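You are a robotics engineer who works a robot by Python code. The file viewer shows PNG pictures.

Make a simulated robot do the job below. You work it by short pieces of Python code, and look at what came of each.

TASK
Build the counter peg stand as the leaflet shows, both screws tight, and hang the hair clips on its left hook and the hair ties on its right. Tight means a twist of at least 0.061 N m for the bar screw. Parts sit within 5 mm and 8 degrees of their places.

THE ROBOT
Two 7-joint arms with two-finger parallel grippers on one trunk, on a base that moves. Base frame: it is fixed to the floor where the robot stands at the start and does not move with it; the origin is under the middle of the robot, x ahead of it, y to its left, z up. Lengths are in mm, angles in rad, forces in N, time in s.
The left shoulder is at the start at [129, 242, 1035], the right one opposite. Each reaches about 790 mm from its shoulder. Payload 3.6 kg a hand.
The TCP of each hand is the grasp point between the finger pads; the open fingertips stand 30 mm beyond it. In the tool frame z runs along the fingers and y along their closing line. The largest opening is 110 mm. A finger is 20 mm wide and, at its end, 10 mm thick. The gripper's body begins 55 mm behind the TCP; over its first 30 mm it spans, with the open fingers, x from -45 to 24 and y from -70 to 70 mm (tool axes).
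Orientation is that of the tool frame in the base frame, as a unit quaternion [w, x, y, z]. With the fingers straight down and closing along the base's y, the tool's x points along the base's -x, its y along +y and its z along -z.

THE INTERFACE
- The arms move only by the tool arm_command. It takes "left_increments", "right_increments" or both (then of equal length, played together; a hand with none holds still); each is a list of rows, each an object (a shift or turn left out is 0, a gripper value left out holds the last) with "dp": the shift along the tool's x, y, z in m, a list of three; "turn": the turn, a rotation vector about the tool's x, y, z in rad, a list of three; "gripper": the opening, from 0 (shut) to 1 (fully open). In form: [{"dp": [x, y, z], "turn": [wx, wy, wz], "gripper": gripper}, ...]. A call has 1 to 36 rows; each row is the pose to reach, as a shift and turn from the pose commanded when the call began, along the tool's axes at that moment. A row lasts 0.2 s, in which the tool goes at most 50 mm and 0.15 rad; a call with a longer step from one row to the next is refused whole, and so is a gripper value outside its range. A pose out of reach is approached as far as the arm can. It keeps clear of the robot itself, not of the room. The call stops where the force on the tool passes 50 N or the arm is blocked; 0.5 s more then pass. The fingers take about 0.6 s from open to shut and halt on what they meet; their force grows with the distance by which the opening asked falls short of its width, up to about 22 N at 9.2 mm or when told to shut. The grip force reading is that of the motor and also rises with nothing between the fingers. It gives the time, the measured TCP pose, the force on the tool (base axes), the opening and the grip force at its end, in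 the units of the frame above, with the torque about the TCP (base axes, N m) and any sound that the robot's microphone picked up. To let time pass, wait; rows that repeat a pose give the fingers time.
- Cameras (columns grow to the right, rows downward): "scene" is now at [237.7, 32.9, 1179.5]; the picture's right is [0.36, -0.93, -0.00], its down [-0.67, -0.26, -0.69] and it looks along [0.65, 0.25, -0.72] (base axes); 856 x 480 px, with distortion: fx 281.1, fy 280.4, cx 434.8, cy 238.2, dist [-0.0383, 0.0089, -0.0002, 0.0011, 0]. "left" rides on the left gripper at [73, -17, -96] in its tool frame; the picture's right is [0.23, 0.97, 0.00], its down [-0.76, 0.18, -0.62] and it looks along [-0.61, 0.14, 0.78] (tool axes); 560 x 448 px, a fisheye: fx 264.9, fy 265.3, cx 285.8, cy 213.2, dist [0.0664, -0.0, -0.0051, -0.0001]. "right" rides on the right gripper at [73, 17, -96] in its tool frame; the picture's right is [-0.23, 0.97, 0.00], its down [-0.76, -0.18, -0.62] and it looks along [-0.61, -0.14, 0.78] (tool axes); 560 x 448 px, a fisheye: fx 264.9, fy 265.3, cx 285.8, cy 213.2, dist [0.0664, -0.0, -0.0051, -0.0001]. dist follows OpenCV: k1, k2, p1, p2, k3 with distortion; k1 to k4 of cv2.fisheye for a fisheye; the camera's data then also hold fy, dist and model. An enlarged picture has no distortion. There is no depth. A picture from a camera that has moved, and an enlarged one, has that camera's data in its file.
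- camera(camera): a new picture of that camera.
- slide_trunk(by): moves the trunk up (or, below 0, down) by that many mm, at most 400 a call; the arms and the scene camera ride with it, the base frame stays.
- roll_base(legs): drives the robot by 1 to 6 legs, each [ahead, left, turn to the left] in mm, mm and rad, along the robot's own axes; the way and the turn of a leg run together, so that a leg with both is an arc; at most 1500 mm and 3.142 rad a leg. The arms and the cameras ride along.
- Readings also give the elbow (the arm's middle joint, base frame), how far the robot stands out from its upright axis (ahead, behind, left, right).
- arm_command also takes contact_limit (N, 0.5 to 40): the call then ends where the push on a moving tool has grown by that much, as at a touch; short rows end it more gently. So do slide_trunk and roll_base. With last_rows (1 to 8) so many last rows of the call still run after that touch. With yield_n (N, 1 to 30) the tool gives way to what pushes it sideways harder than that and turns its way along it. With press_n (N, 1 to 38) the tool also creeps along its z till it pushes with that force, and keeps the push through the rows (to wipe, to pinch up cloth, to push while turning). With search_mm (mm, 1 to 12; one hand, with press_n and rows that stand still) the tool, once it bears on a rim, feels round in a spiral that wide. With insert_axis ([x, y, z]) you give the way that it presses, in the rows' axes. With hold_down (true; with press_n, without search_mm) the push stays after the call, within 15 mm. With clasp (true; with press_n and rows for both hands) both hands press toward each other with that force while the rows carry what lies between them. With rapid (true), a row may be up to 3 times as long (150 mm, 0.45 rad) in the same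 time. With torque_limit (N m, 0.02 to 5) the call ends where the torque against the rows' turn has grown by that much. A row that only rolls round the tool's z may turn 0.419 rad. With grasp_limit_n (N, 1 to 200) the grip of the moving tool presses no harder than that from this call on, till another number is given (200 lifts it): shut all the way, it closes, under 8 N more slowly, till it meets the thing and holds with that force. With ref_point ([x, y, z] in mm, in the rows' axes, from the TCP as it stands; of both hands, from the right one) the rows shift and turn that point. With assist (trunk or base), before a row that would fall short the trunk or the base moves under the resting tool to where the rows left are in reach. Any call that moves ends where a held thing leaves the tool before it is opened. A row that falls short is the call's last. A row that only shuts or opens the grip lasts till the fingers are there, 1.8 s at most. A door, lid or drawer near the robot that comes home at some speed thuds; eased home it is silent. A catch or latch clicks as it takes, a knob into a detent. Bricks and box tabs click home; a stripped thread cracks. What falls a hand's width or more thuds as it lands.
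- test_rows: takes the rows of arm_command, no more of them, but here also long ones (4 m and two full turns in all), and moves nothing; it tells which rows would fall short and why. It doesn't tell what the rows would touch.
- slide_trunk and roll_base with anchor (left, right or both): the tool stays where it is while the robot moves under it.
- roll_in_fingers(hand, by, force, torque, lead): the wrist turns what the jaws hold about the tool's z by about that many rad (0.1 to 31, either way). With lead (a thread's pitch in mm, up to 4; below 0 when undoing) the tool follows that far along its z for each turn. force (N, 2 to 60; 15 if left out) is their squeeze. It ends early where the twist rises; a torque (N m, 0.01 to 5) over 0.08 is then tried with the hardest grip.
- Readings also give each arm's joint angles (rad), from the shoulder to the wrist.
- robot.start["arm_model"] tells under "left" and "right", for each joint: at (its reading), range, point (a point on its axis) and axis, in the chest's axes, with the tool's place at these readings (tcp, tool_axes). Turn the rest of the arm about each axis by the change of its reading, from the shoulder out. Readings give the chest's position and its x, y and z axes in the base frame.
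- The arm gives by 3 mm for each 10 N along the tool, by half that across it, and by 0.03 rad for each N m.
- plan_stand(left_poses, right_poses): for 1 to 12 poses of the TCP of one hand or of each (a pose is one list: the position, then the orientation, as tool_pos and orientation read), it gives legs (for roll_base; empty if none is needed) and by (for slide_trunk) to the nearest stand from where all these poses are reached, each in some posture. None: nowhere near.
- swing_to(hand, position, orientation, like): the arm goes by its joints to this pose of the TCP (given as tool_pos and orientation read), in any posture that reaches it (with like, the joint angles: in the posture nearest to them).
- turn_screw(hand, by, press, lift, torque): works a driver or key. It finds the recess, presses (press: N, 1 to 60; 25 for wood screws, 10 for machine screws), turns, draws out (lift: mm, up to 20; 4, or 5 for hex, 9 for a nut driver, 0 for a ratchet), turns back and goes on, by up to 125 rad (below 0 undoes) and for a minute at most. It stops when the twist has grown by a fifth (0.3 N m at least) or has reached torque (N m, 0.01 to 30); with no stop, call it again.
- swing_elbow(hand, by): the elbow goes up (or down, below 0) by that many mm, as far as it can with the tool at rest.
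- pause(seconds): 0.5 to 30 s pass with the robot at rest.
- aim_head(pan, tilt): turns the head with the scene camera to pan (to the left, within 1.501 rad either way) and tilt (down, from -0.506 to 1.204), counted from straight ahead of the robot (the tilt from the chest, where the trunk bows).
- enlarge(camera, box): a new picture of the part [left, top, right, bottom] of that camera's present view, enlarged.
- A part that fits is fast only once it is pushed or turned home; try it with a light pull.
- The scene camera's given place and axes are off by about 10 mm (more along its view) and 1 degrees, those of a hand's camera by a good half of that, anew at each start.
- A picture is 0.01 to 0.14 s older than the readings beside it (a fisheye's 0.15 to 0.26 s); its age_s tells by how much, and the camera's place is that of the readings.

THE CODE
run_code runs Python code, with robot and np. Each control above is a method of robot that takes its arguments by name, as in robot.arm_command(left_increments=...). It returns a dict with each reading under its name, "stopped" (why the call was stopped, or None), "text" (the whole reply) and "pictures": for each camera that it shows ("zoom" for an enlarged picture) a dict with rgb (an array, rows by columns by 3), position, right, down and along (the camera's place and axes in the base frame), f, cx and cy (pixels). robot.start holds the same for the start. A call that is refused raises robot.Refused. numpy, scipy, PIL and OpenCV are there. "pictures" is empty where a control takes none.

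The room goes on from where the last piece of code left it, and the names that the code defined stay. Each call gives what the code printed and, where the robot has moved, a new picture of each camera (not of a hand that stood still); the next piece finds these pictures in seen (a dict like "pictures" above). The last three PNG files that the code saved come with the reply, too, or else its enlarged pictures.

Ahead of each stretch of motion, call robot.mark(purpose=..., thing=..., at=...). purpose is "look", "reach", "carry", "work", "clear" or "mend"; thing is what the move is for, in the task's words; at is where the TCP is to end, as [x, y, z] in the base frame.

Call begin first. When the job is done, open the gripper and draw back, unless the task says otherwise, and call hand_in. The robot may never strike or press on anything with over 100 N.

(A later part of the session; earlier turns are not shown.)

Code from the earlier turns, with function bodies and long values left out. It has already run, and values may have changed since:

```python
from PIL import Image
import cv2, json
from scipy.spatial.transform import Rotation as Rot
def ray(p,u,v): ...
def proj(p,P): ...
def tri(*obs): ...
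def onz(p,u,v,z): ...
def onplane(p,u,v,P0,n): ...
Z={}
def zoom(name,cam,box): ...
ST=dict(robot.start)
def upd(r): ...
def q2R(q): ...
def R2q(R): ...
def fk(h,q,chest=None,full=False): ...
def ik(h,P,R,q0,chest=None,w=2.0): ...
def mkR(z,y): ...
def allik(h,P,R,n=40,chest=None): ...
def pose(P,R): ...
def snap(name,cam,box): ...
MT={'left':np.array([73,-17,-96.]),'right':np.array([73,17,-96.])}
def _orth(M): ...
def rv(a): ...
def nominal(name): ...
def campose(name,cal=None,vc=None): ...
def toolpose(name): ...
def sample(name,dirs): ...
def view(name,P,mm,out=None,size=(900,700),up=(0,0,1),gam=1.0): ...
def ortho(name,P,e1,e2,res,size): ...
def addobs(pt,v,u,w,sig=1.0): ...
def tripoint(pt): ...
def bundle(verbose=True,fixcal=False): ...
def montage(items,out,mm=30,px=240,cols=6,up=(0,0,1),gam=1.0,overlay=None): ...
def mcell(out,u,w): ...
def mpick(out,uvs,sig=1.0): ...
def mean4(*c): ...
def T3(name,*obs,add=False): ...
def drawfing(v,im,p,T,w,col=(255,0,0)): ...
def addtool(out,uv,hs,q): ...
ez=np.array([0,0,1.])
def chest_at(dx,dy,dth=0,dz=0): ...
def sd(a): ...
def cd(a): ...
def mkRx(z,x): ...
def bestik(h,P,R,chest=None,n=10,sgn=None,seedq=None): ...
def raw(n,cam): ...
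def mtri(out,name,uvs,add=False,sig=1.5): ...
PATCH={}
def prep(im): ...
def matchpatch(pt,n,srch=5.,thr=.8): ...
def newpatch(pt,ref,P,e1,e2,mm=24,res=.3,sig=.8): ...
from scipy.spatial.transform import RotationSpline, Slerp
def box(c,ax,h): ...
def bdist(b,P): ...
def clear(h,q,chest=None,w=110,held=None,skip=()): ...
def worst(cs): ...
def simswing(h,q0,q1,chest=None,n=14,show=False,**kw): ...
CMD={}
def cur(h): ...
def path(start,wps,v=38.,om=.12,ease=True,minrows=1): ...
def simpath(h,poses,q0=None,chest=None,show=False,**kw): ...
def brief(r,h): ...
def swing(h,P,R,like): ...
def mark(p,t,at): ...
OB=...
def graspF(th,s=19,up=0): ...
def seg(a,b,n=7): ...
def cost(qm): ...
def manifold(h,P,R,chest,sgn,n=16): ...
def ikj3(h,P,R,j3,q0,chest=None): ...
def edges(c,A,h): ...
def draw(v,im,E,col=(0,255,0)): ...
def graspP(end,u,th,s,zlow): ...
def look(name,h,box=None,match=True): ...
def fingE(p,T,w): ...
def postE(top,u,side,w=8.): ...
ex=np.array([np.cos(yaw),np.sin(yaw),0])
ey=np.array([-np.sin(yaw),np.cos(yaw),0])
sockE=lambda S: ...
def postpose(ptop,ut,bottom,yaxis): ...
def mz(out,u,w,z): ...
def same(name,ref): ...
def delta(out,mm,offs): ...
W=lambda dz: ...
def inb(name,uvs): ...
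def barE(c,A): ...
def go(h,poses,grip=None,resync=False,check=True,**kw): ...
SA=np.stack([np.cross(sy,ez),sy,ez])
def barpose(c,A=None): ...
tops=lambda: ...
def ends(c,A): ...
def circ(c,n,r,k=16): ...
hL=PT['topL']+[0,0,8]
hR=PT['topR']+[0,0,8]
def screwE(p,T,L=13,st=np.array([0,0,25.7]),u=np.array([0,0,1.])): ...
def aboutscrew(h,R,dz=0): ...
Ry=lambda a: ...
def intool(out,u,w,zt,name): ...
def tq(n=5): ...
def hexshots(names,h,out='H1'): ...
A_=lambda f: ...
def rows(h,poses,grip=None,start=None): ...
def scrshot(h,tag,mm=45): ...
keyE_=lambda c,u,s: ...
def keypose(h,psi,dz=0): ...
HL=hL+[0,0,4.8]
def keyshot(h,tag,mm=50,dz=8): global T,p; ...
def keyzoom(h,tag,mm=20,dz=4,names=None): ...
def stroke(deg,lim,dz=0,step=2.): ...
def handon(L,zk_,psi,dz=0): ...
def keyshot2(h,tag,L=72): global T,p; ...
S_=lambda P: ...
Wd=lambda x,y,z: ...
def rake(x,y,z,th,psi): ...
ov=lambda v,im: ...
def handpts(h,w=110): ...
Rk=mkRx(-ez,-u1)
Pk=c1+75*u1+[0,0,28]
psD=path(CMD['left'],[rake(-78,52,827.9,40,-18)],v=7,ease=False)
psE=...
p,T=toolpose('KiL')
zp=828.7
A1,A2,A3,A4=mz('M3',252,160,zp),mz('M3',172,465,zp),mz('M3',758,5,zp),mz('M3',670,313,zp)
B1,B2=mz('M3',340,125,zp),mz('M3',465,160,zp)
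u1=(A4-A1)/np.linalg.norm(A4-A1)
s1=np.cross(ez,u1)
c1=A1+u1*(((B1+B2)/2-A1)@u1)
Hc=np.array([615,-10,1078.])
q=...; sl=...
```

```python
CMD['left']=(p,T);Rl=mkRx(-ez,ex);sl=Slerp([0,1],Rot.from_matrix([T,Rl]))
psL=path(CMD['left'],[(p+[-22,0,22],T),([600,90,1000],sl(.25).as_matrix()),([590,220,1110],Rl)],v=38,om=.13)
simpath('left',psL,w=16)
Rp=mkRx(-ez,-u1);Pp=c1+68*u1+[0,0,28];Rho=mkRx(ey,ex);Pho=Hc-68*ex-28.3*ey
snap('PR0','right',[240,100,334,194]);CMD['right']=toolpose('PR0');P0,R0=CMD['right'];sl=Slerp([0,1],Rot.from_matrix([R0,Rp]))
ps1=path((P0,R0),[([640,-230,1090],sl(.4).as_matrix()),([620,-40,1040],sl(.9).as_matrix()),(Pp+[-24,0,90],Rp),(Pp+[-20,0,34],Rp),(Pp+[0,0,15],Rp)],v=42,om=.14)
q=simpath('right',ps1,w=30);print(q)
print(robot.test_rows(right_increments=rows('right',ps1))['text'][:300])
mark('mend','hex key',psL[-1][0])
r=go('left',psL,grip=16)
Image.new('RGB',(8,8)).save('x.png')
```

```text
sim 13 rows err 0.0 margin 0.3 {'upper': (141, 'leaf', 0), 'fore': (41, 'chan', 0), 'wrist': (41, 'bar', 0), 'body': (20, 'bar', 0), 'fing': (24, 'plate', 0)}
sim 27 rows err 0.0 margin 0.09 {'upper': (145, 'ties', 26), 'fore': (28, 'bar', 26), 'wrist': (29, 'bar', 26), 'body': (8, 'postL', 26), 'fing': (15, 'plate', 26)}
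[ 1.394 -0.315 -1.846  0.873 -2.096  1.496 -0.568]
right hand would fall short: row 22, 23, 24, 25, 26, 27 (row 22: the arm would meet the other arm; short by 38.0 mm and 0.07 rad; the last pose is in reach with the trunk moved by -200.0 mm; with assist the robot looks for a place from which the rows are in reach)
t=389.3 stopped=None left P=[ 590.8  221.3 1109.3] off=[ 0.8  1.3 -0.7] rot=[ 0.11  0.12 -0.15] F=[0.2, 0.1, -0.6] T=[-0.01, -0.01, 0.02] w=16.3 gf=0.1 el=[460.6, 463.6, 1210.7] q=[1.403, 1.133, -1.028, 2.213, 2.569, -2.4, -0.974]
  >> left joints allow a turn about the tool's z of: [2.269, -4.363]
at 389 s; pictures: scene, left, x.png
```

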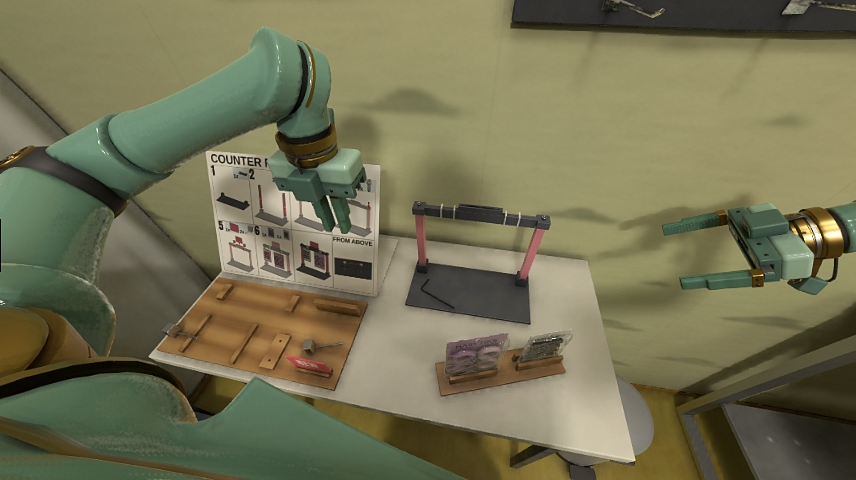

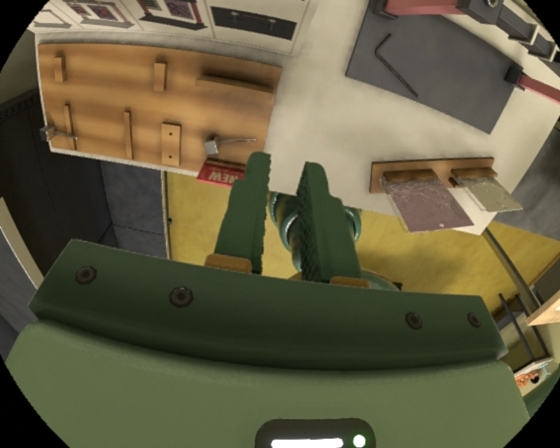

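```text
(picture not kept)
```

```python
print(look('ZL','left',[20,0,560,260]));snap('Z','scene',[150,150,620,400]);print(sum(1 for k in PATCH if matchpatch(k,'Z')));bundle(False)
pk,Tk=toolpose('KhL')
cb=lambda h,p,T:edges(p+T@[79,np.sign(MT[h][1])*18,-110],T.T,np.array([19,18,20]))
v=view('Kh',pk+Tk@[79,-18,-110],110,size=(500,500));im=draw(v,v['rgb'].copy(),cb('left',pk,Tk))
v2=view('Z',c1+45*u1,130,size=(500,500),gam=.6);im2=draw(v2,v2['rgb'].copy(),keyE_(c1,u1,s1));Image.fromarray(np.hstack([im,im2])).save('V1.png')
print(robot.test_rows(right_increments=rows('right',ps1))['text'][:300])
```

```text
3
23
every row is in reach
at 389 s; pictures: scene, V1.png
```

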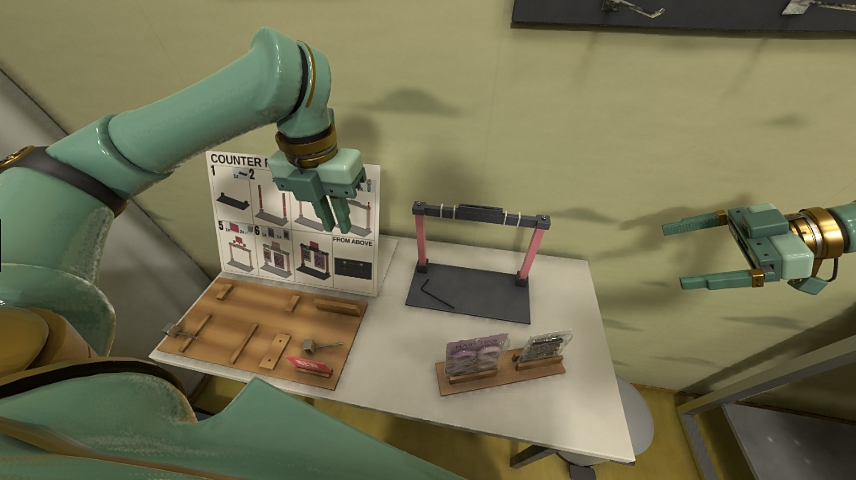

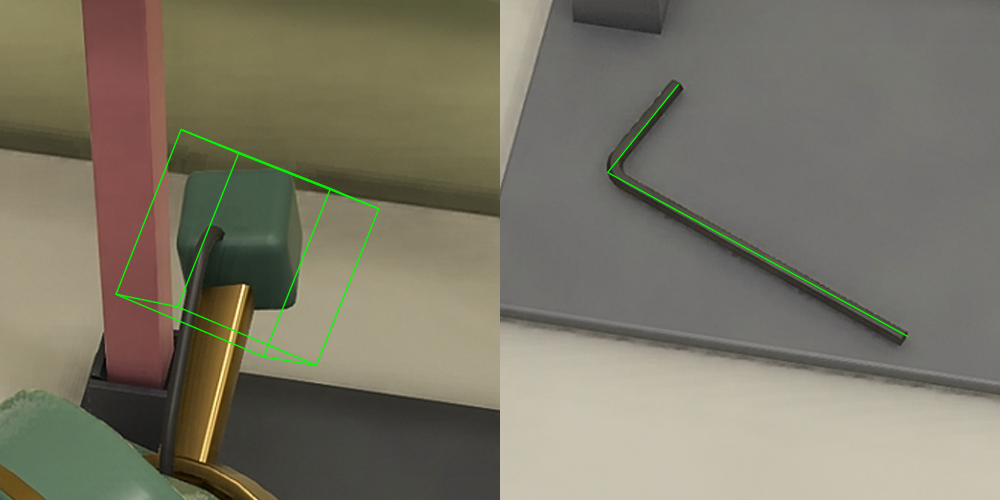

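```python
mark('mend','hex key',Pp)
r=go('right',ps1,grip=np.interp(np.arange(len(ps1)),[0,14],[110,14]))
look('KjR','right',[150,0,400,260],False);snap('Kj','scene',[380,240,560,340]);p,T=toolpose('KjR');print(p-CMD['right'][0])
montage([('key',n,c1+L*u1) for n,L in(('KjR',15),('KjR',72),('Kj',72))],'M3',mm=70,px=470,cols=3,gam=.55,up=None,overlay=lambda v,im:(draw(v,im,keyE_(c1,u1,s1)),draw(v,im,fingE(p,T,ST['right_gripper_width']),(255,0,0))))
```

```text
t=395.1 stopped=None right P=[649.7  54.5 871.2] off=[ 0.2  0.3 -0.5] rot=[ 0.16 -0.03  0.17] F=[-0.2, -0.8, -0.8] T=[0.02, -0.01, 0.01] w=13.6 gf=0.1 el=[503.5, -178.3, 1155.2] q=[1.408, -0.312, -1.862, 0.887, -2.073, 1.485, -0.555]
  >> right joints allow a turn about the tool's z of: [3.84, -2.443]
[ 0.501 -0.319 -0.112]
at 395 s; pictures: scene, right, M3.png
```

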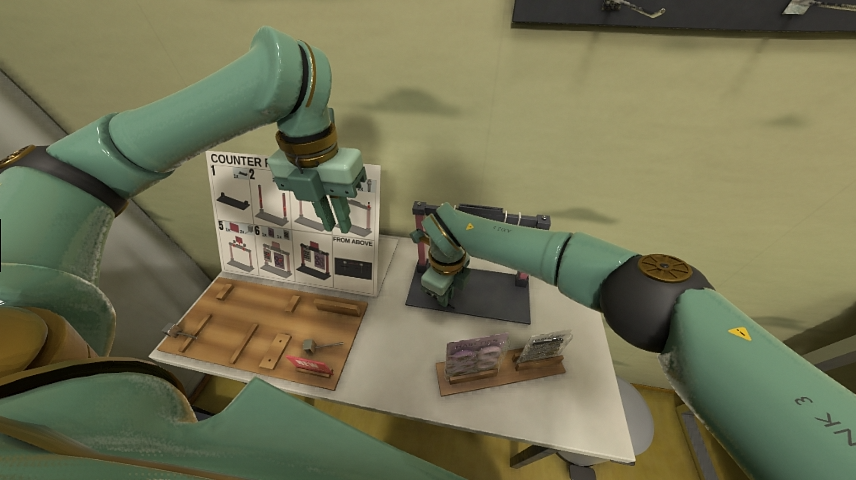

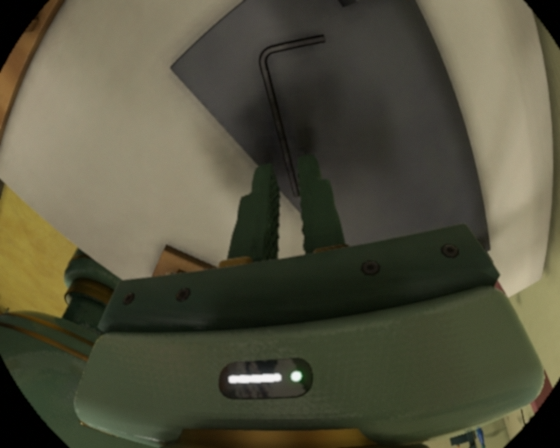

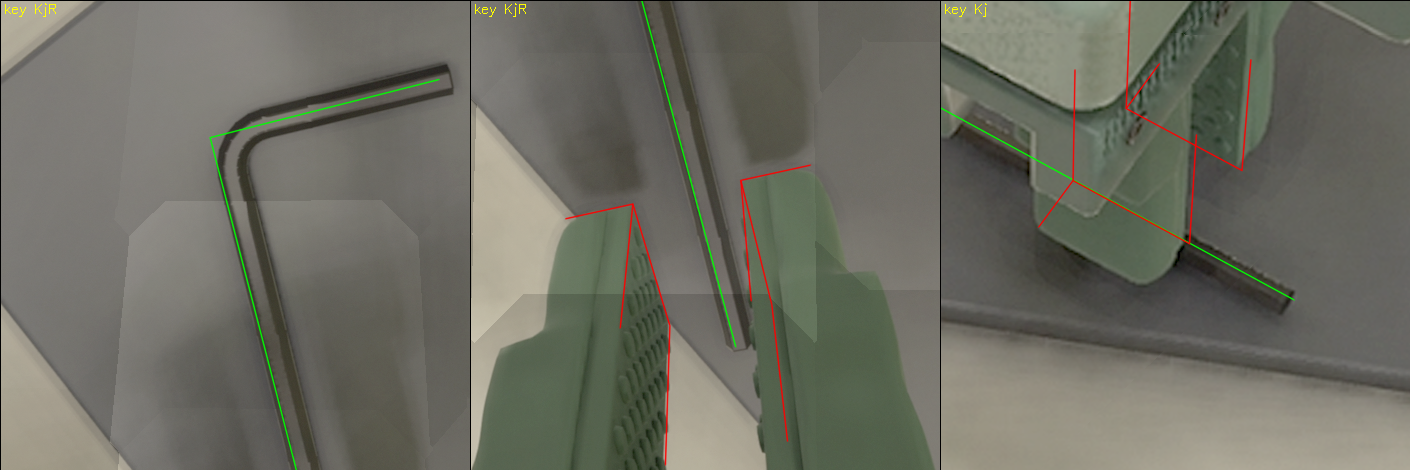

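```python
A1,A4=mz('M3',232,165,zp),mz('M3',739,346,zp);B1=mz('M3',451,79,zp)
u2=(A4-A1)/np.linalg.norm(A4-A1);s2=np.cross(ez,u2);c2=A1+u2*((B1-A1)@u2);print(c2-c1,u2,np.linalg.norm(A4-c2),np.linalg.norm(B1-c2))
CMD['right']=(p,T);Rp=mkRx(-ez,-u2);tipc=c2+68*u2;tipc[2]=826.7
ps=[(tipc+[0,0,z]-30*Rp[:,2],Rp) for z in(12,8,5,3,2,1,0,-1,-2,-3)]
r=go('right',ps,contact_limit=2.5);print(cur('right')[0][2]-30)
r=go('right',[CMD['right']],grip=0)
look('KkR','right',[150,0,400,260],False);p,T=toolpose('KkR')
montage([('key','KkR',c2+15*u2),('key','KkR',c2+65*u2)],'M3',mm=70,px=470,cols=2,gam=.55,up=None,overlay=lambda v,im:draw(v,im,keyE_(c2,u2,s2)))
```

```text
[ 2.224 -0.533  0.   ] [-0.331 -0.944  0.   ] 92.81657525962197 33.44582719974108
t=397.2 stopped=stopped in row 8 (right hand): the force on the tool changed by as much as was asked; the commanded pose now lies on the row's line, as far along as the tool got right P=[650.9  55.6 857. ] off=[0.4 1.6 3.3] rot=[ 0.    0.   -0.19] F=[0.7, 0.5, 2.6] T=[-0.01, 0.02, -0.01] w=13.6 gf=0.1 el=[499.7, -176.5, 1145.7] q=[1.375, -0.33, -1.871, 0.833, -2.077, 1.464, -0.552]
  >> right joints allow a turn about the tool's z of: [3.84, -2.443] | stopped in row 8 (right hand): the force on the tool changed by as much as was asked; the commanded pose now lies on the row's line, as far along as the tool got
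827.0
t=397.7 stopped=None right P=[650.4  54.8 858.5] off=[-0.5 -0.8  1.5] rot=[0.03 0.16 0.  ] F=[0.0, 0.0, 1.1] T=[0.02, -0.01, -0.02] w=3.6 gf=21.7 el=[501.6, -178.0, 1145.3] q=[1.375, -0.33, -1.871, 0.838, -2.077, 1.464, -0.55]
  >> right joints allow a turn about the tool's z of: [3.84, -2.443]
at 398 s; pictures: scene, right, M3.png
```

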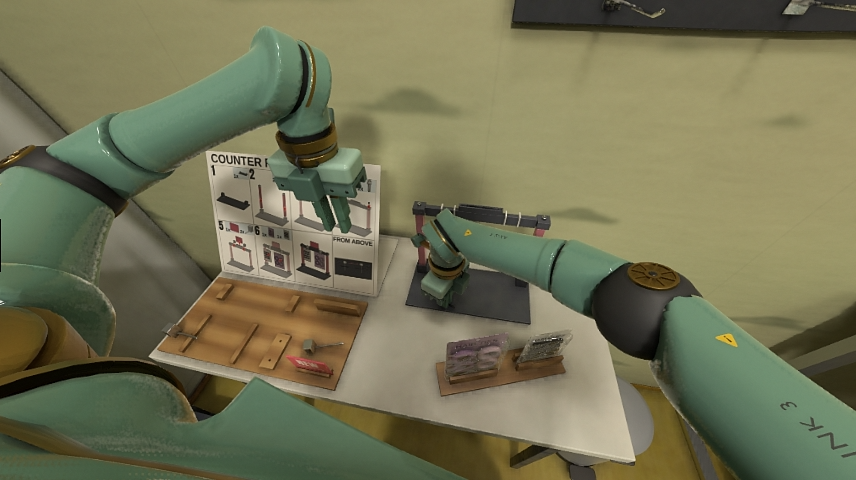

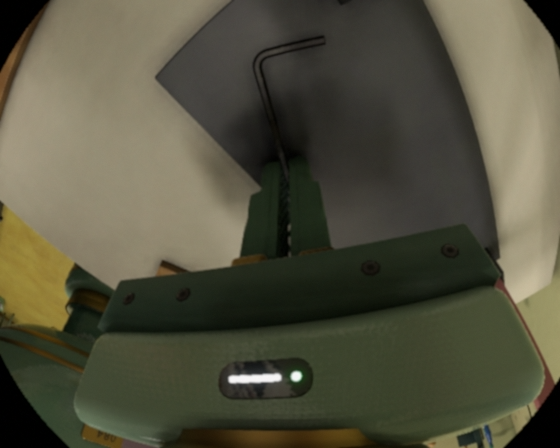

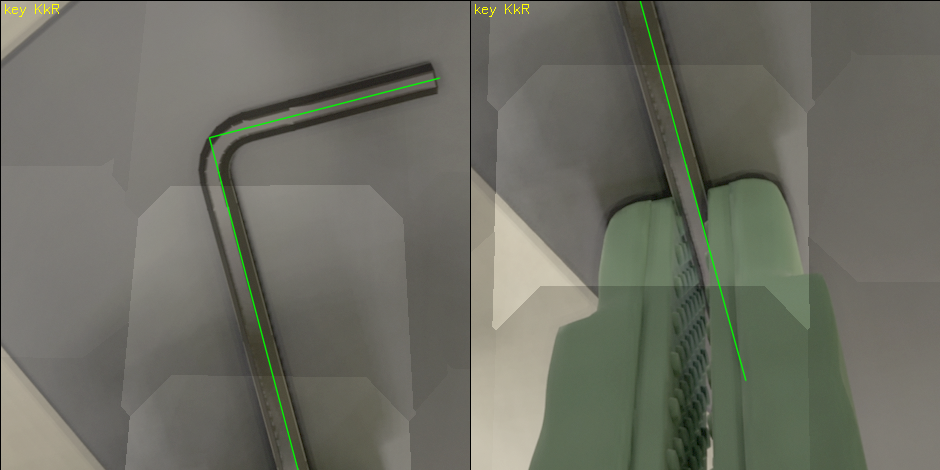

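```python
crt=np.array([68.,0,28.2]);Pho=Hc-Rho@crt
CMD['right']=(p,T);sl=Slerp([0,1],Rot.from_matrix([T,Rho]))
held=[crt-[s,0,0] for s in np.linspace(0,93,8)]+[crt+[0,34,0]]
ps2=path(CMD['right'],[(p+[-6,0,16],T),(p+[-28,-4,50],T),([590,10,1030],sl(.3).as_matrix()),(Pho+[8,0,3],sl(.9).as_matrix()),(Pho,Rho)],v=36,om=.12)
simpath('right',ps2[1:],w=4,held=held)
ckt=np.array([6.,0,14]);Pl=Hc-Rl@ckt
psL=path(cur('left'),[(Pl+[-5,60,45],Rl),(Pl+[0,0,28],Rl)],v=40)
simpath('left',psL,w=18)
mark('mend','hex key',Pho)
r=go('right',ps2)
snap('PL0','left',[240,100,334,194]);CMD['left']=toolpose('PL0');psL=path(CMD['left'],[(Pl+[-5,60,45],Rl),(Pl+[0,0,28],Rl)],v=40)
mark('mend','hex key',Pl)
r=go('left',psL,grip=18)
look('KlL','left',[200,60,400,270],False);look('KlR','right',[150,0,400,260],False);snap('Kl','scene',[430,160,600,300]);p,T=toolpose('KlL');pr,Tr=toolpose('KlR')
cw=pr+Tr@crt;print(cw-Hc,p-Pl)
ov=lambda v,im:(draw(v,im,keyE_(cw,-Tr[:,0],Tr[:,1])),draw(v,im,fingE(p,T,ST['left_gripper_width']),(255,0,0)))
montage([('key',n,cw+[-10,0,-5]) for n in('KlL','Kl','KlR')],'M3',mm=80,px=470,cols=3,gam=.65,overlay=ov)
```

```text
sim 19 rows err 0.0 margin 0.15 {'upper': (166, 'ties', 0), 'fore': (49, 'chan', 0), 'wrist': (45, 'bar', 0), 'body': (21, 'endL', 0), 'fing': (35, 'plate', 0), 'held': (35, 'sockL', 0)}
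sim 8 rows err 0.0 margin 0.23 {'upper': (168, 'leaf', 7), 'fore': (84, 'whook', 7), 'wrist': (89, 'whook', 7), 'body': (123, 'whook', 7), 'fing': (124, 'chan', 7)}
t=402.2 stopped=None right P=[ 549.2  -44.7 1076.1] off=[-0.1 -1.5 -1.9] rot=[-0.07 -0.16  0.1 ] F=[0.5, -0.1, -0.7] T=[0.02, 0.01, 0.02] w=3.6 gf=22.1 el=[361.8, -432.8, 1015.3] q=[0.663, 0.555, -0.857, 1.958, -1.292, 0.969, 0.133]
  >> right joints allow a turn about the tool's z of: [4.538, -3.142]
t=404.1 stopped=None left P=[ 611.1  -10.5 1119.7] off=[ 2.1 -0.1 -0.3] rot=[0.33 0.36 0.2 ] F=[-0.2, -0.3, 0.5] T=[0.02, 0.0, -0.01] w=18.4 gf=0.0 el=[582.0, 266.6, 1236.0] q=[1.634, 0.386, -1.3, 1.847, 2.461, -2.316, -0.632]
  >> left joints allow a turn about the tool's z of: [2.793, -4.712]
[-0.092 -1.021 -1.191] [ 1.35  -0.864 27.147]
at 404 s; pictures: scene, right, left, M3.png
```

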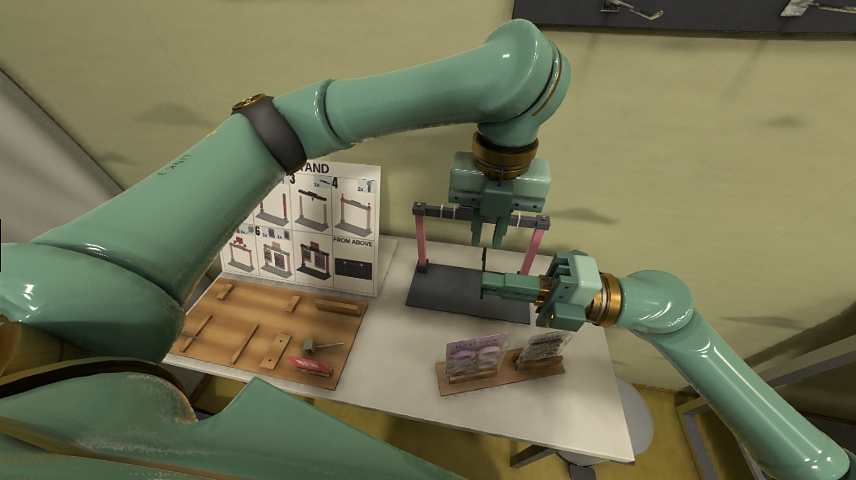

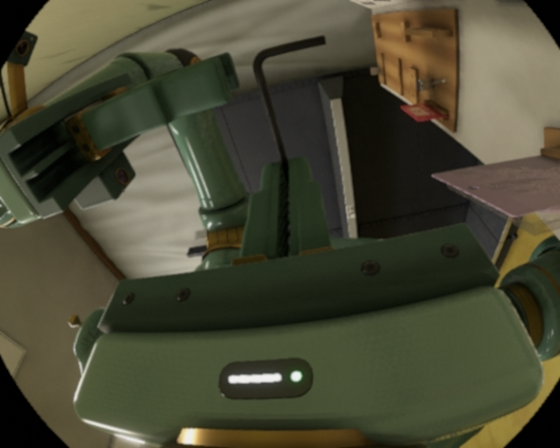

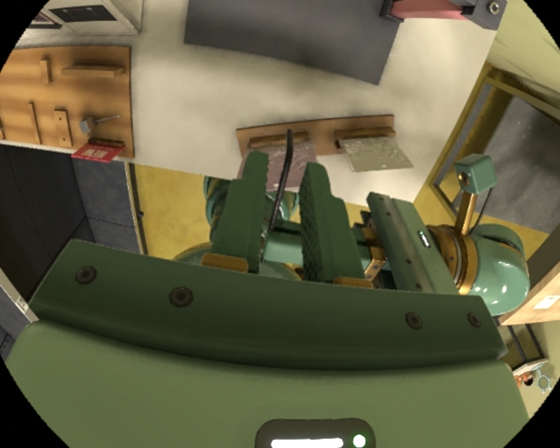

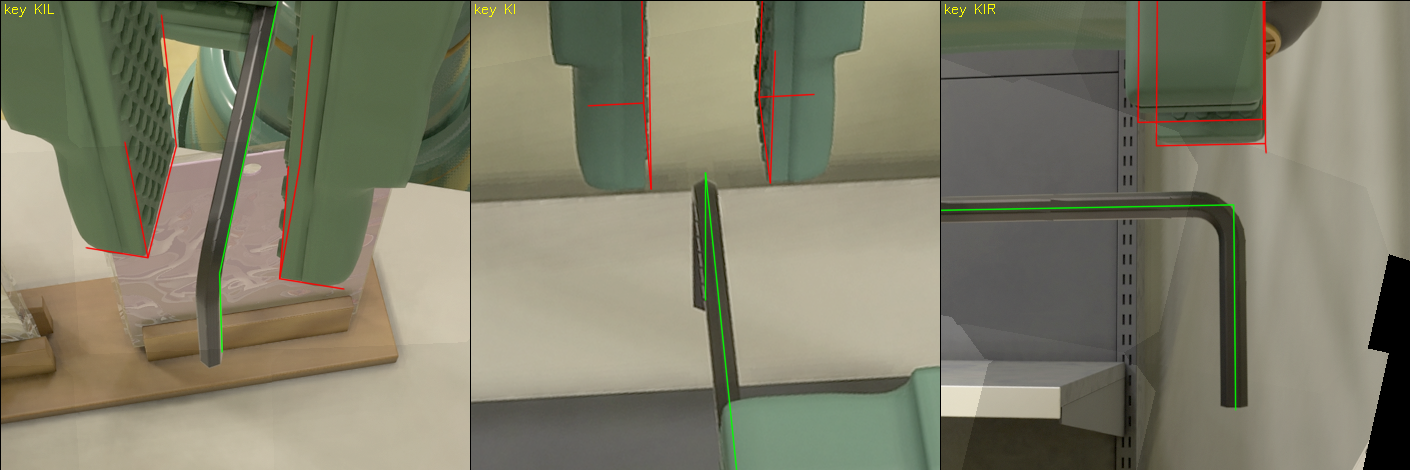

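```python
CMD['left']=(p,T);Rl2=mkRx(-ez,Tr[:,0]);Pl=cw+[.5,-.8,-1]-Rl2@ckt
r=go('left',path(CMD['left'],[(Pl,Rl2)],v=8),contact_limit=4);assert not r['stopped']
r=go('left',[CMD['left']],grip=0)
look('KmL','left',[200,60,400,270],False);look('KmR','right',[150,0,400,260],False);snap('Km','scene',[430,160,600,300]);p,T=toolpose('KmL');pr,Tr=toolpose('KmR')
c_=p+T@ckt;print(r['right_wrist_force'],r['right_gripper_width'])
ov=lambda v,im:(draw(v,im,keyE_(c_,-T[:,0],T[:,2])),draw(v,im,fingE(p,T,ST['left_gripper_width']),(255,0,0)))
montage([('key',n,c_+[-10,0,-10]) for n in('KmL','Km','KmR')],'M3',mm=80,px=470,cols=3,gam=.65,overlay=ov)
```

```text
t=405.9 stopped=None left P=[ 608.7  -12.  1089.4] off=[-0.7  0.3 -0.4] rot=[-0.1  -0.35  0.11] F=[-0.2, 0.1, -0.7] T=[-0.02, 0.03, 0.0] w=18.4 gf=0.0 el=[579.7, 270.6, 1210.1] q=[1.548, 0.393, -1.297, 1.88, 2.354, -2.29, -0.648]
  >> left joints allow a turn about the tool's z of: [2.793, -4.712]
t=406.6 stopped=None left P=[ 609.2  -12.1 1089.9] off=[-0.2  0.2  0.1] rot=[-0.1  -0.35 -0.  ] F=[0.6, -0.5, -0.5] T=[-0.02, -0.01, -0.01] w=3.6 gf=21.6 el=[579.7, 270.6, 1210.1] q=[1.55, 0.393, -1.297, 1.876, 2.356, -2.29, -0.649]
  >> left joints allow a turn about the tool's z of: [2.793, -4.712]
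[-0.2, 0.5, 0.6] 3.6
at 407 s; pictures: scene, left, M3.png
```

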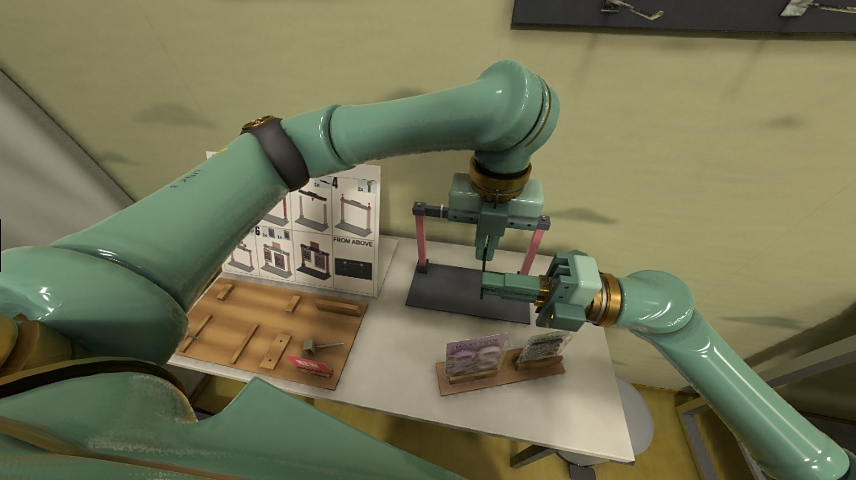

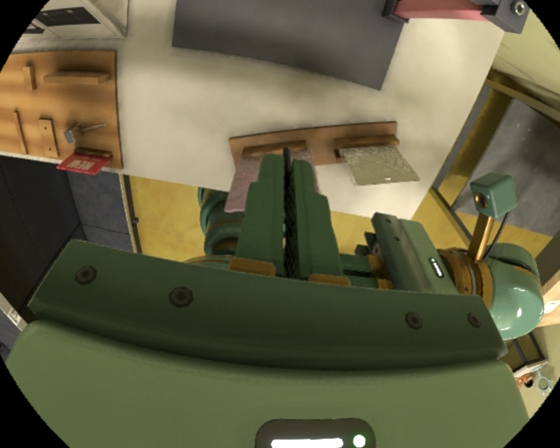

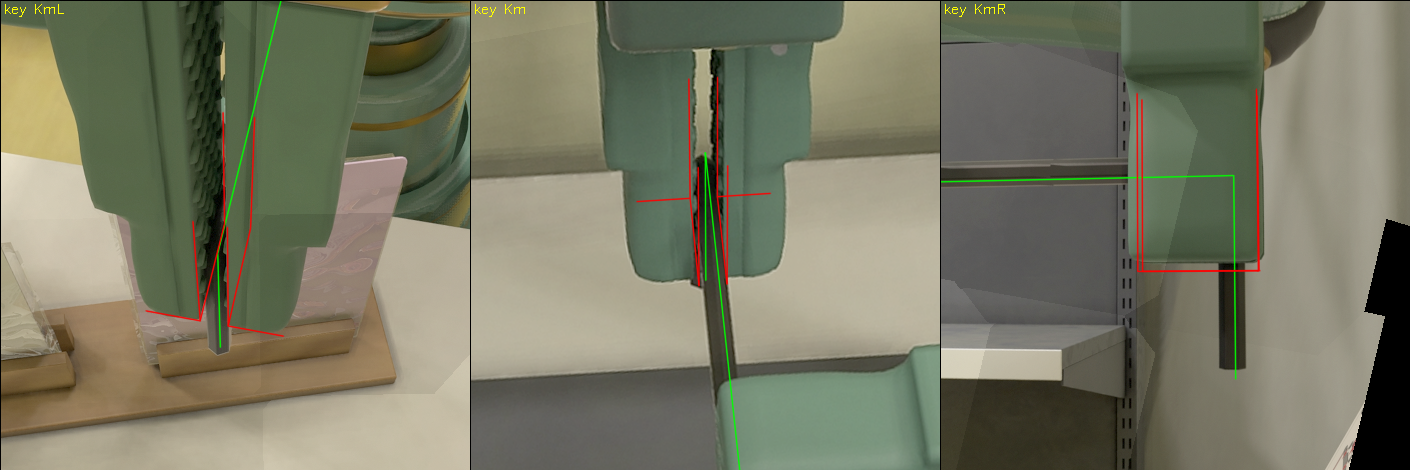

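```python
CMD['right']=(pr,Tr);Rv=mkRx(cd(16)*ey+sd(16)*ex,ex);Pv=np.array([640,-270,1062.])
psR=path(CMD['right'],[(pr-40*Tr[:,2],Tr),(Pv,Rv)],v=40);simpath('right',psR,w=16)
mark('clear','hex key',Pv)
r=go('right',[CMD['right']],grip=16)
r=go('right',psR)
snap('Kn','scene',[380,170,600,250]);look('KnR','right',[150,0,400,200],False);look('KnL','left',[200,60,400,270],False)
def hexshots(items,out='H1'):
    ims=[]
    for n,h in items:
        im,_=ortho(n,h+[0,0,4.7],-ey,-ex,.04,(350,350));im=(255*(im/255.)**.6).astype(np.uint8);cv2.putText(im,n,(3,15),0,.5,(255,255,0),1);ims.append(im)
    Image.fromarray(np.hstack(ims)).save(out+'.png')
hexshots([('Z',hL),('Kn',hL),('Z',hR),('Kn',hR)])
```

```text
sim 9 rows err 0.0 margin 0.55 {'upper': (187, 'table', 0), 'fore': (89, 'clips', 0), 'wrist': (83, 'clips', 0), 'body': (50, 'ties', 0), 'fing': (84, 'ties', 0)}
t=407.3 stopped=None right P=[ 549.1  -44.5 1076.3] off=[-0.1 -0.3 -0.2] rot=[-0.06  0.11  0.05] F=[0.4, 0.9, 0.1] T=[-0.03, -0.01, 0.03] w=15.5 gf=0.0 el=[361.9, -431.7, 1014.8] q=[0.663, 0.553, -0.859, 1.955, -1.292, 0.97, 0.127]
  >> right joints allow a turn about the tool's z of: [4.538, -3.142]
t=409.5 stopped=None right P=[ 640.2 -270.5 1061.4] off=[ 0.2 -0.5 -0.6] rot=[ 0.17  0.06 -0.21] F=[-0.3, -0.4, -0.3] T=[0.04, 0.01, 0.03] w=15.5 gf=0.1 el=[316.6, -503.2, 1056.9] q=[0.592, 0.841, -0.548, 1.59, -1.028, 1.314, -0.291]
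  >> right joints allow a turn about the tool's z of: [4.189, -2.793]
at 409 s; pictures: scene, right, H1.png
```

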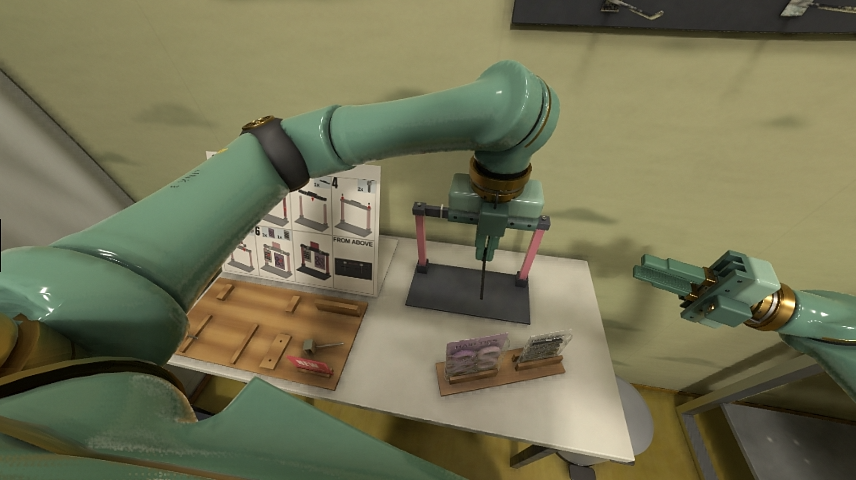

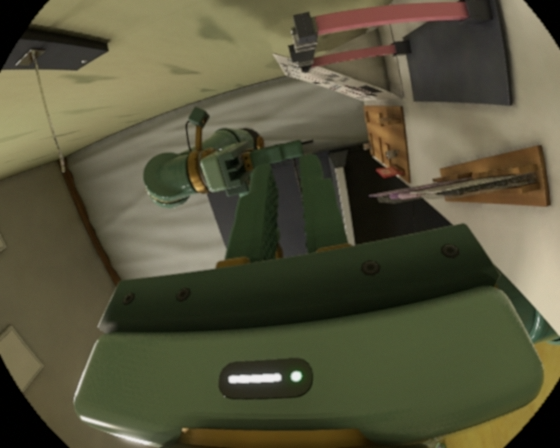

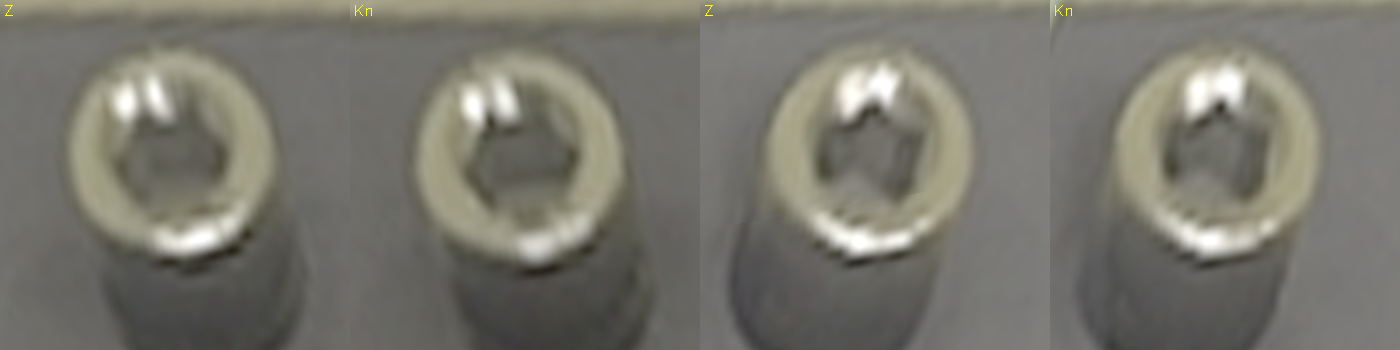

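```python
tt=np.array([5.7,0,48.0])
def kp(h,al,dz=0):
    R=mkRx(-ez,cd(al)*ex+sd(al)*ey);return h+[0,0,dz]-R@tt,R
CMD['left']=toolpose('KnL');P0,R0=CMD['left']
Ph,Rh=kp(HL,96,4);held=[[5.7-s,0,14] for s in np.linspace(0,93,8)]+[tt]
ps=path(CMD['left'],[([665,70,1105],kp(HL,55)[1]),(Ph+[-10,-5,10],kp(HL,92)[1]),(Ph,Rh)],v=36,om=.14)
simpath('left',ps,w=4,held=held)
mark('carry','hex key',Ph)
r=go('left',ps)
def kshot(h,tag,mm=22,dz=1):
    global p,T
    look(tag+'L','left',[240,100,334,194],False);snap(tag,'scene',[380,170,600,250]);snap(tag+'R','right',[255,0,349,94]);p,T=toolpose(tag+'L');tip=p+T@tt
    def ov(v,im):
        for P,col in((tip,(0,255,0)),(h,(255,255,0))):
            u,w=proj(v,P)[0];cv2.drawMarker(im,(int(round(u)),int(round(w))),col,cv2.MARKER_CROSS,10,1)
    montage([('key',n,h+[0,0,dz]) for n in(tag+'L',tag,tag+'R')],'M3',mm=mm,px=470,cols=3,gam=.6,overlay=ov)
    print('tip-head',(tip-h).round(2),[(v['snap'],(proj(v,[tip,h])+[470*i,0]).round(0).tolist()) for i,(l,v) in enumerate(Z['M3']['vs'])])
kshot(HL,'Ko')
```

```text
sim 14 rows err 0.0 margin 0.5 {'upper': (160, 'leaf', 0), 'fore': (62, 'wall', 13), 'wrist': (67, 'wall', 13), 'body': (45, 'wall', 13), 'fing': (22, 'endL', 13), 'held': (4, 'endL', 13)}
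t=412.6 stopped=None left P=[ 732.1  124.8 1092.3] off=[0.9 0.1 0.6] rot=[ 0.07  0.09 -0.46] F=[0.4, 0.5, -0.9] T=[0.0, 0.01, 0.0] w=3.5 gf=22.2 el=[554.2, 351.2, 1258.0] q=[1.74, 0.677, -1.531, 1.564, 2.3, -2.032, 0.29]
  >> left joints allow a turn about the tool's z of: [3.84, -3.316]
tip-head [ 1.2  -0.53  4.31] [('KoL', [[215.0, 187.0], [235.0, 244.0]]), ('Ko', [[724.0, 167.0], [705.0, 252.0]]), ('KoR', [[1201.0, 164.0], [1175.0, 256.0]])]
at 413 s; pictures: scene, left, M3.png
```

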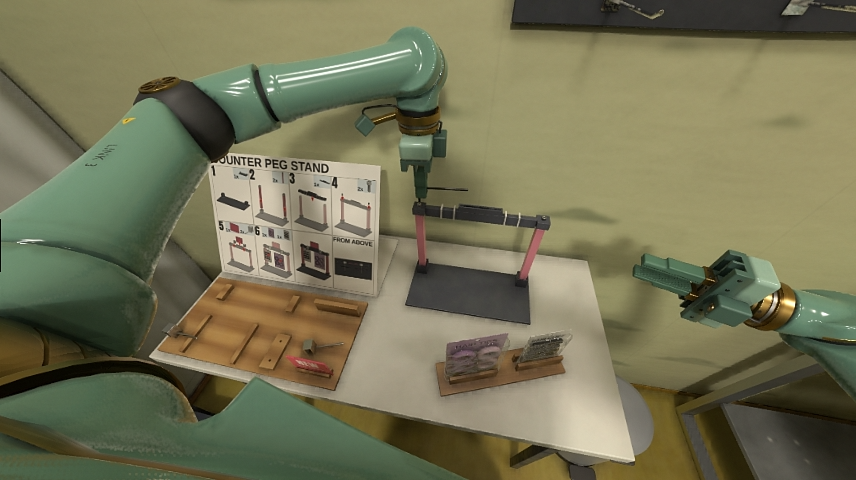

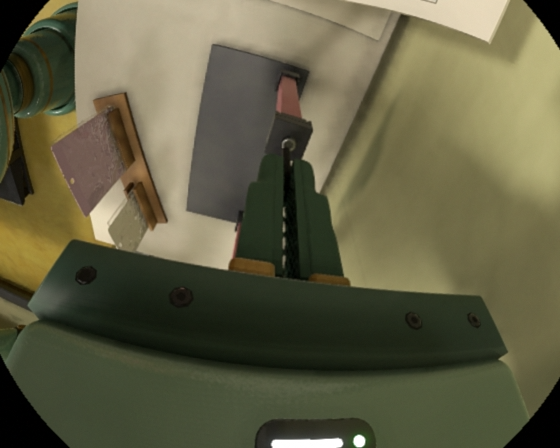

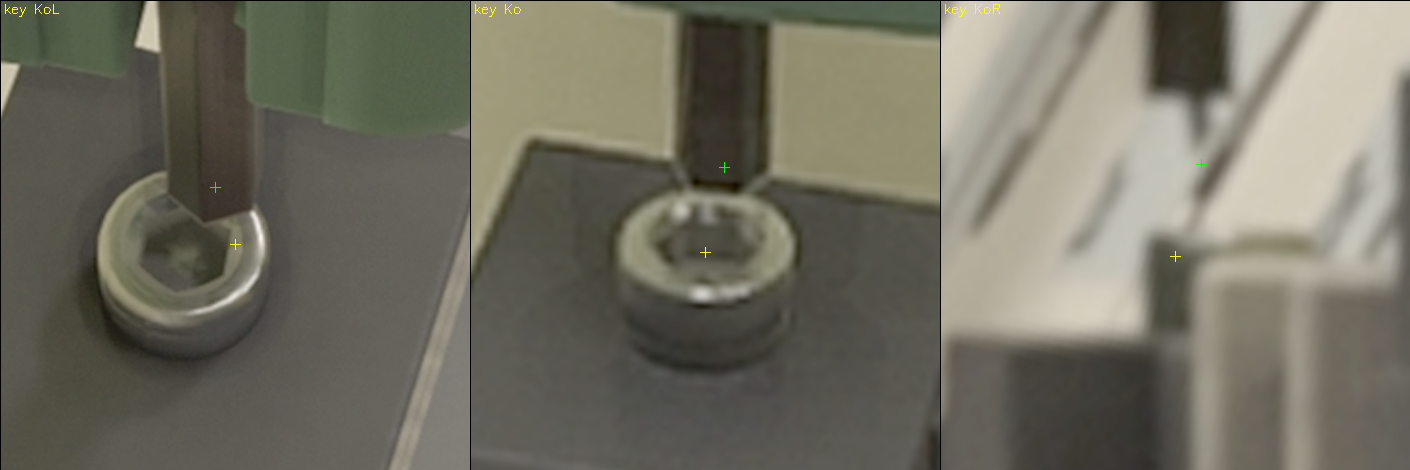

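```python
import inspect
print(cur('left'),cur('right'),CMD['left'])
kshot(HL,'Kp',mm=22)
print(HL,tt,hL)
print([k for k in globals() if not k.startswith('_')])
```

```text
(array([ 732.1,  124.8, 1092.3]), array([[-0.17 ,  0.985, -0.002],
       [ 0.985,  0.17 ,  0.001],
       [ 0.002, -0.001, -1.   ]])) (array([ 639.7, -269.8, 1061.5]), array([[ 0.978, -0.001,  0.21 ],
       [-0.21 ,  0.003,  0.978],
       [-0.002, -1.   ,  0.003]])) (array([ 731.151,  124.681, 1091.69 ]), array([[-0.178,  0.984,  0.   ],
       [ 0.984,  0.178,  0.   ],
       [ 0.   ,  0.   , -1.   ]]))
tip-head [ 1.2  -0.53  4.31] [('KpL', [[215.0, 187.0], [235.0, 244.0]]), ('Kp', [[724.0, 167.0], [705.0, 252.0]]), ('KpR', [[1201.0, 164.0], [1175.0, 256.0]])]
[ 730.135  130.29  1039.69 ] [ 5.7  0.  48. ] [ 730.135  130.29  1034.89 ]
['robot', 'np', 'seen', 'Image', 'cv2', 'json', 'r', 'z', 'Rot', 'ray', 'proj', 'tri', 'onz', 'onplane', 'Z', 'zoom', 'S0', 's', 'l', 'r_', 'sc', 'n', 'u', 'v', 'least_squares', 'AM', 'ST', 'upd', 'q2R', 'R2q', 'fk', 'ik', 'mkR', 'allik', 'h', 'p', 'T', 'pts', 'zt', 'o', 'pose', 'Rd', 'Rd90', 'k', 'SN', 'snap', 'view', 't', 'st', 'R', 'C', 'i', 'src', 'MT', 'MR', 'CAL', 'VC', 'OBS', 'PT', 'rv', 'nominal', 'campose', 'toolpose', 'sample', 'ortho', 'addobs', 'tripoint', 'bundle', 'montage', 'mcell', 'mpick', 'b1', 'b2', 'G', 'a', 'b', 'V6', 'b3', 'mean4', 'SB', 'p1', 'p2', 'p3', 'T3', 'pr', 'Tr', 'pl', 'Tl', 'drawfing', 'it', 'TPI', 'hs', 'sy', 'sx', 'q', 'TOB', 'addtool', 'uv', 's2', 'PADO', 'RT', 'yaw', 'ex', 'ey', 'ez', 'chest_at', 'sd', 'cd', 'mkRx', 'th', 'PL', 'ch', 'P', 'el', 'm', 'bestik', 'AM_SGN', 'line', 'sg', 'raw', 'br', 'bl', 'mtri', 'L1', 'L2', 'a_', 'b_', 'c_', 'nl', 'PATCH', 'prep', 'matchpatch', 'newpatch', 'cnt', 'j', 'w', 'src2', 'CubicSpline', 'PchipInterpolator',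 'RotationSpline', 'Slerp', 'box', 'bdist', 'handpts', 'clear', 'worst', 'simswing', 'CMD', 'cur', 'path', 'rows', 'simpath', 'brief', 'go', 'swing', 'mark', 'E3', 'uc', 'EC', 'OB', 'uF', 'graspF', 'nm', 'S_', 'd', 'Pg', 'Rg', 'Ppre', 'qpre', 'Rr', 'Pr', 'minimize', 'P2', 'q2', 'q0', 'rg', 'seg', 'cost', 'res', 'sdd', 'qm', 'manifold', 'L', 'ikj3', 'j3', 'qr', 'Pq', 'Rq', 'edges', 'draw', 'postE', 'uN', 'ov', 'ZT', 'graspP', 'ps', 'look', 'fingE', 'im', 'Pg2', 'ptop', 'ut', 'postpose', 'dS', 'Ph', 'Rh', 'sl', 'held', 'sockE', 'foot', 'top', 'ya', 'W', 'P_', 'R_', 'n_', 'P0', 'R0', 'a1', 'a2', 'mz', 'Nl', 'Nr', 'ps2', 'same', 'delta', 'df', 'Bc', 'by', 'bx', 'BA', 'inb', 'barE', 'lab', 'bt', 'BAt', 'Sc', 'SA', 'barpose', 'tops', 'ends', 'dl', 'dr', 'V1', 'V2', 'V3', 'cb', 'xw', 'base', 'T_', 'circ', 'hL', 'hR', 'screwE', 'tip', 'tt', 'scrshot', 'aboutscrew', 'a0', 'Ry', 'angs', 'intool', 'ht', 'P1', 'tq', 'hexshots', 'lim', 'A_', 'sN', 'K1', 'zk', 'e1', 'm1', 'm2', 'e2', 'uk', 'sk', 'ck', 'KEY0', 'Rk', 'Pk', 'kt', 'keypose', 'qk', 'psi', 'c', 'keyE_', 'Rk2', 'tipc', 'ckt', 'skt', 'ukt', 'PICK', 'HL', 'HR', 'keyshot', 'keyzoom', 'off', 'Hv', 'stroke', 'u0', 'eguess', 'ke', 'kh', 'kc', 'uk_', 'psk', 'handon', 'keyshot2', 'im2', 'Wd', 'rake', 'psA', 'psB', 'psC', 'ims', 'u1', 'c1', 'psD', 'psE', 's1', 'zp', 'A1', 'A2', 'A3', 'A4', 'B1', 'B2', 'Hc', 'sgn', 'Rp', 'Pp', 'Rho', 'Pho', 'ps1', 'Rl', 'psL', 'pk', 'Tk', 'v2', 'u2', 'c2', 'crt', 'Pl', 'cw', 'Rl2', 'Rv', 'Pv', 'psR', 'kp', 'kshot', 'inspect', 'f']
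at 413 s; pictures: M3.png
```

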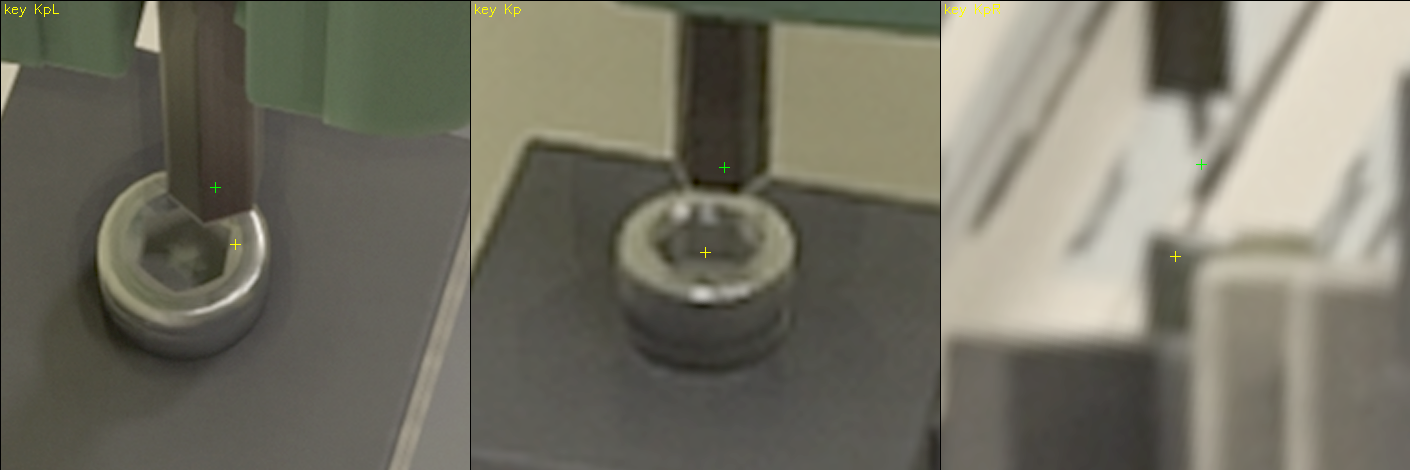

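```python
d=delta('M3',22,[(0,-29,58),(1,-17,81),(2,45,145)])
for l,v in Z['M3']['vs']: print(v['snap'],v['right'].round(2),v['down'].round(2),v['along'].round(2))
print(S_(HL+d)-S_(HL))
```

```text
delta [ 1.68  0.97 -6.6 ] res [-0.56  0.21  0.43  0.14 -0.5  -0.2 ]
KpL [-0.93 -0.38 -0.  ] [-0.34  0.85 -0.41] [ 0.15 -0.38 -0.91]
Kp [ 0.32 -0.95  0.  ] [-0.6  -0.2  -0.78] [ 0.74  0.25 -0.63]
KpR [ 1.   -0.07 -0.  ] [-0.   -0.01 -1.  ] [ 0.07  1.   -0.01]
[ 1.8  0.8 -6.6]
at 413 s; pictures: none, as the robot has not moved
```

```python
CMD['left']=toolpose('KpL')
P0,R0=CMD['left']
mark('work','left screw',P0+[1.8,.9,-5])
r=go('left',path((P0,R0),[(P0+[1.8,.9,-5],R0)],minrows=2))
kshot(HL,'Kq',mm=22)
```

```text
t=413.5 stopped=None left P=[ 733.6  124.  1088.8] off=[-0.6 -1.   1.8] rot=[ 0.04 -0.2   0.25] F=[0.6, -0.5, 4.1] T=[0.05, -0.03, -0.04] w=3.5 gf=22.3 el=[556.1, 353.8, 1253.2] q=[1.73, 0.675, -1.529, 1.559, 2.286, -2.023, 0.284]
  >> left joints allow a turn about the tool's z of: [3.84, -3.316]
tip-head [2.99 0.06 1.3 ] [('KqL', [[175.0, 213.0], [235.0, 244.0]]), ('Kq', [[724.0, 192.0], [705.0, 252.0]]), ('KqR', [[1239.0, 229.0], [1175.0, 256.0]])]
at 413 s; pictures: scene, left, M3.png
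```

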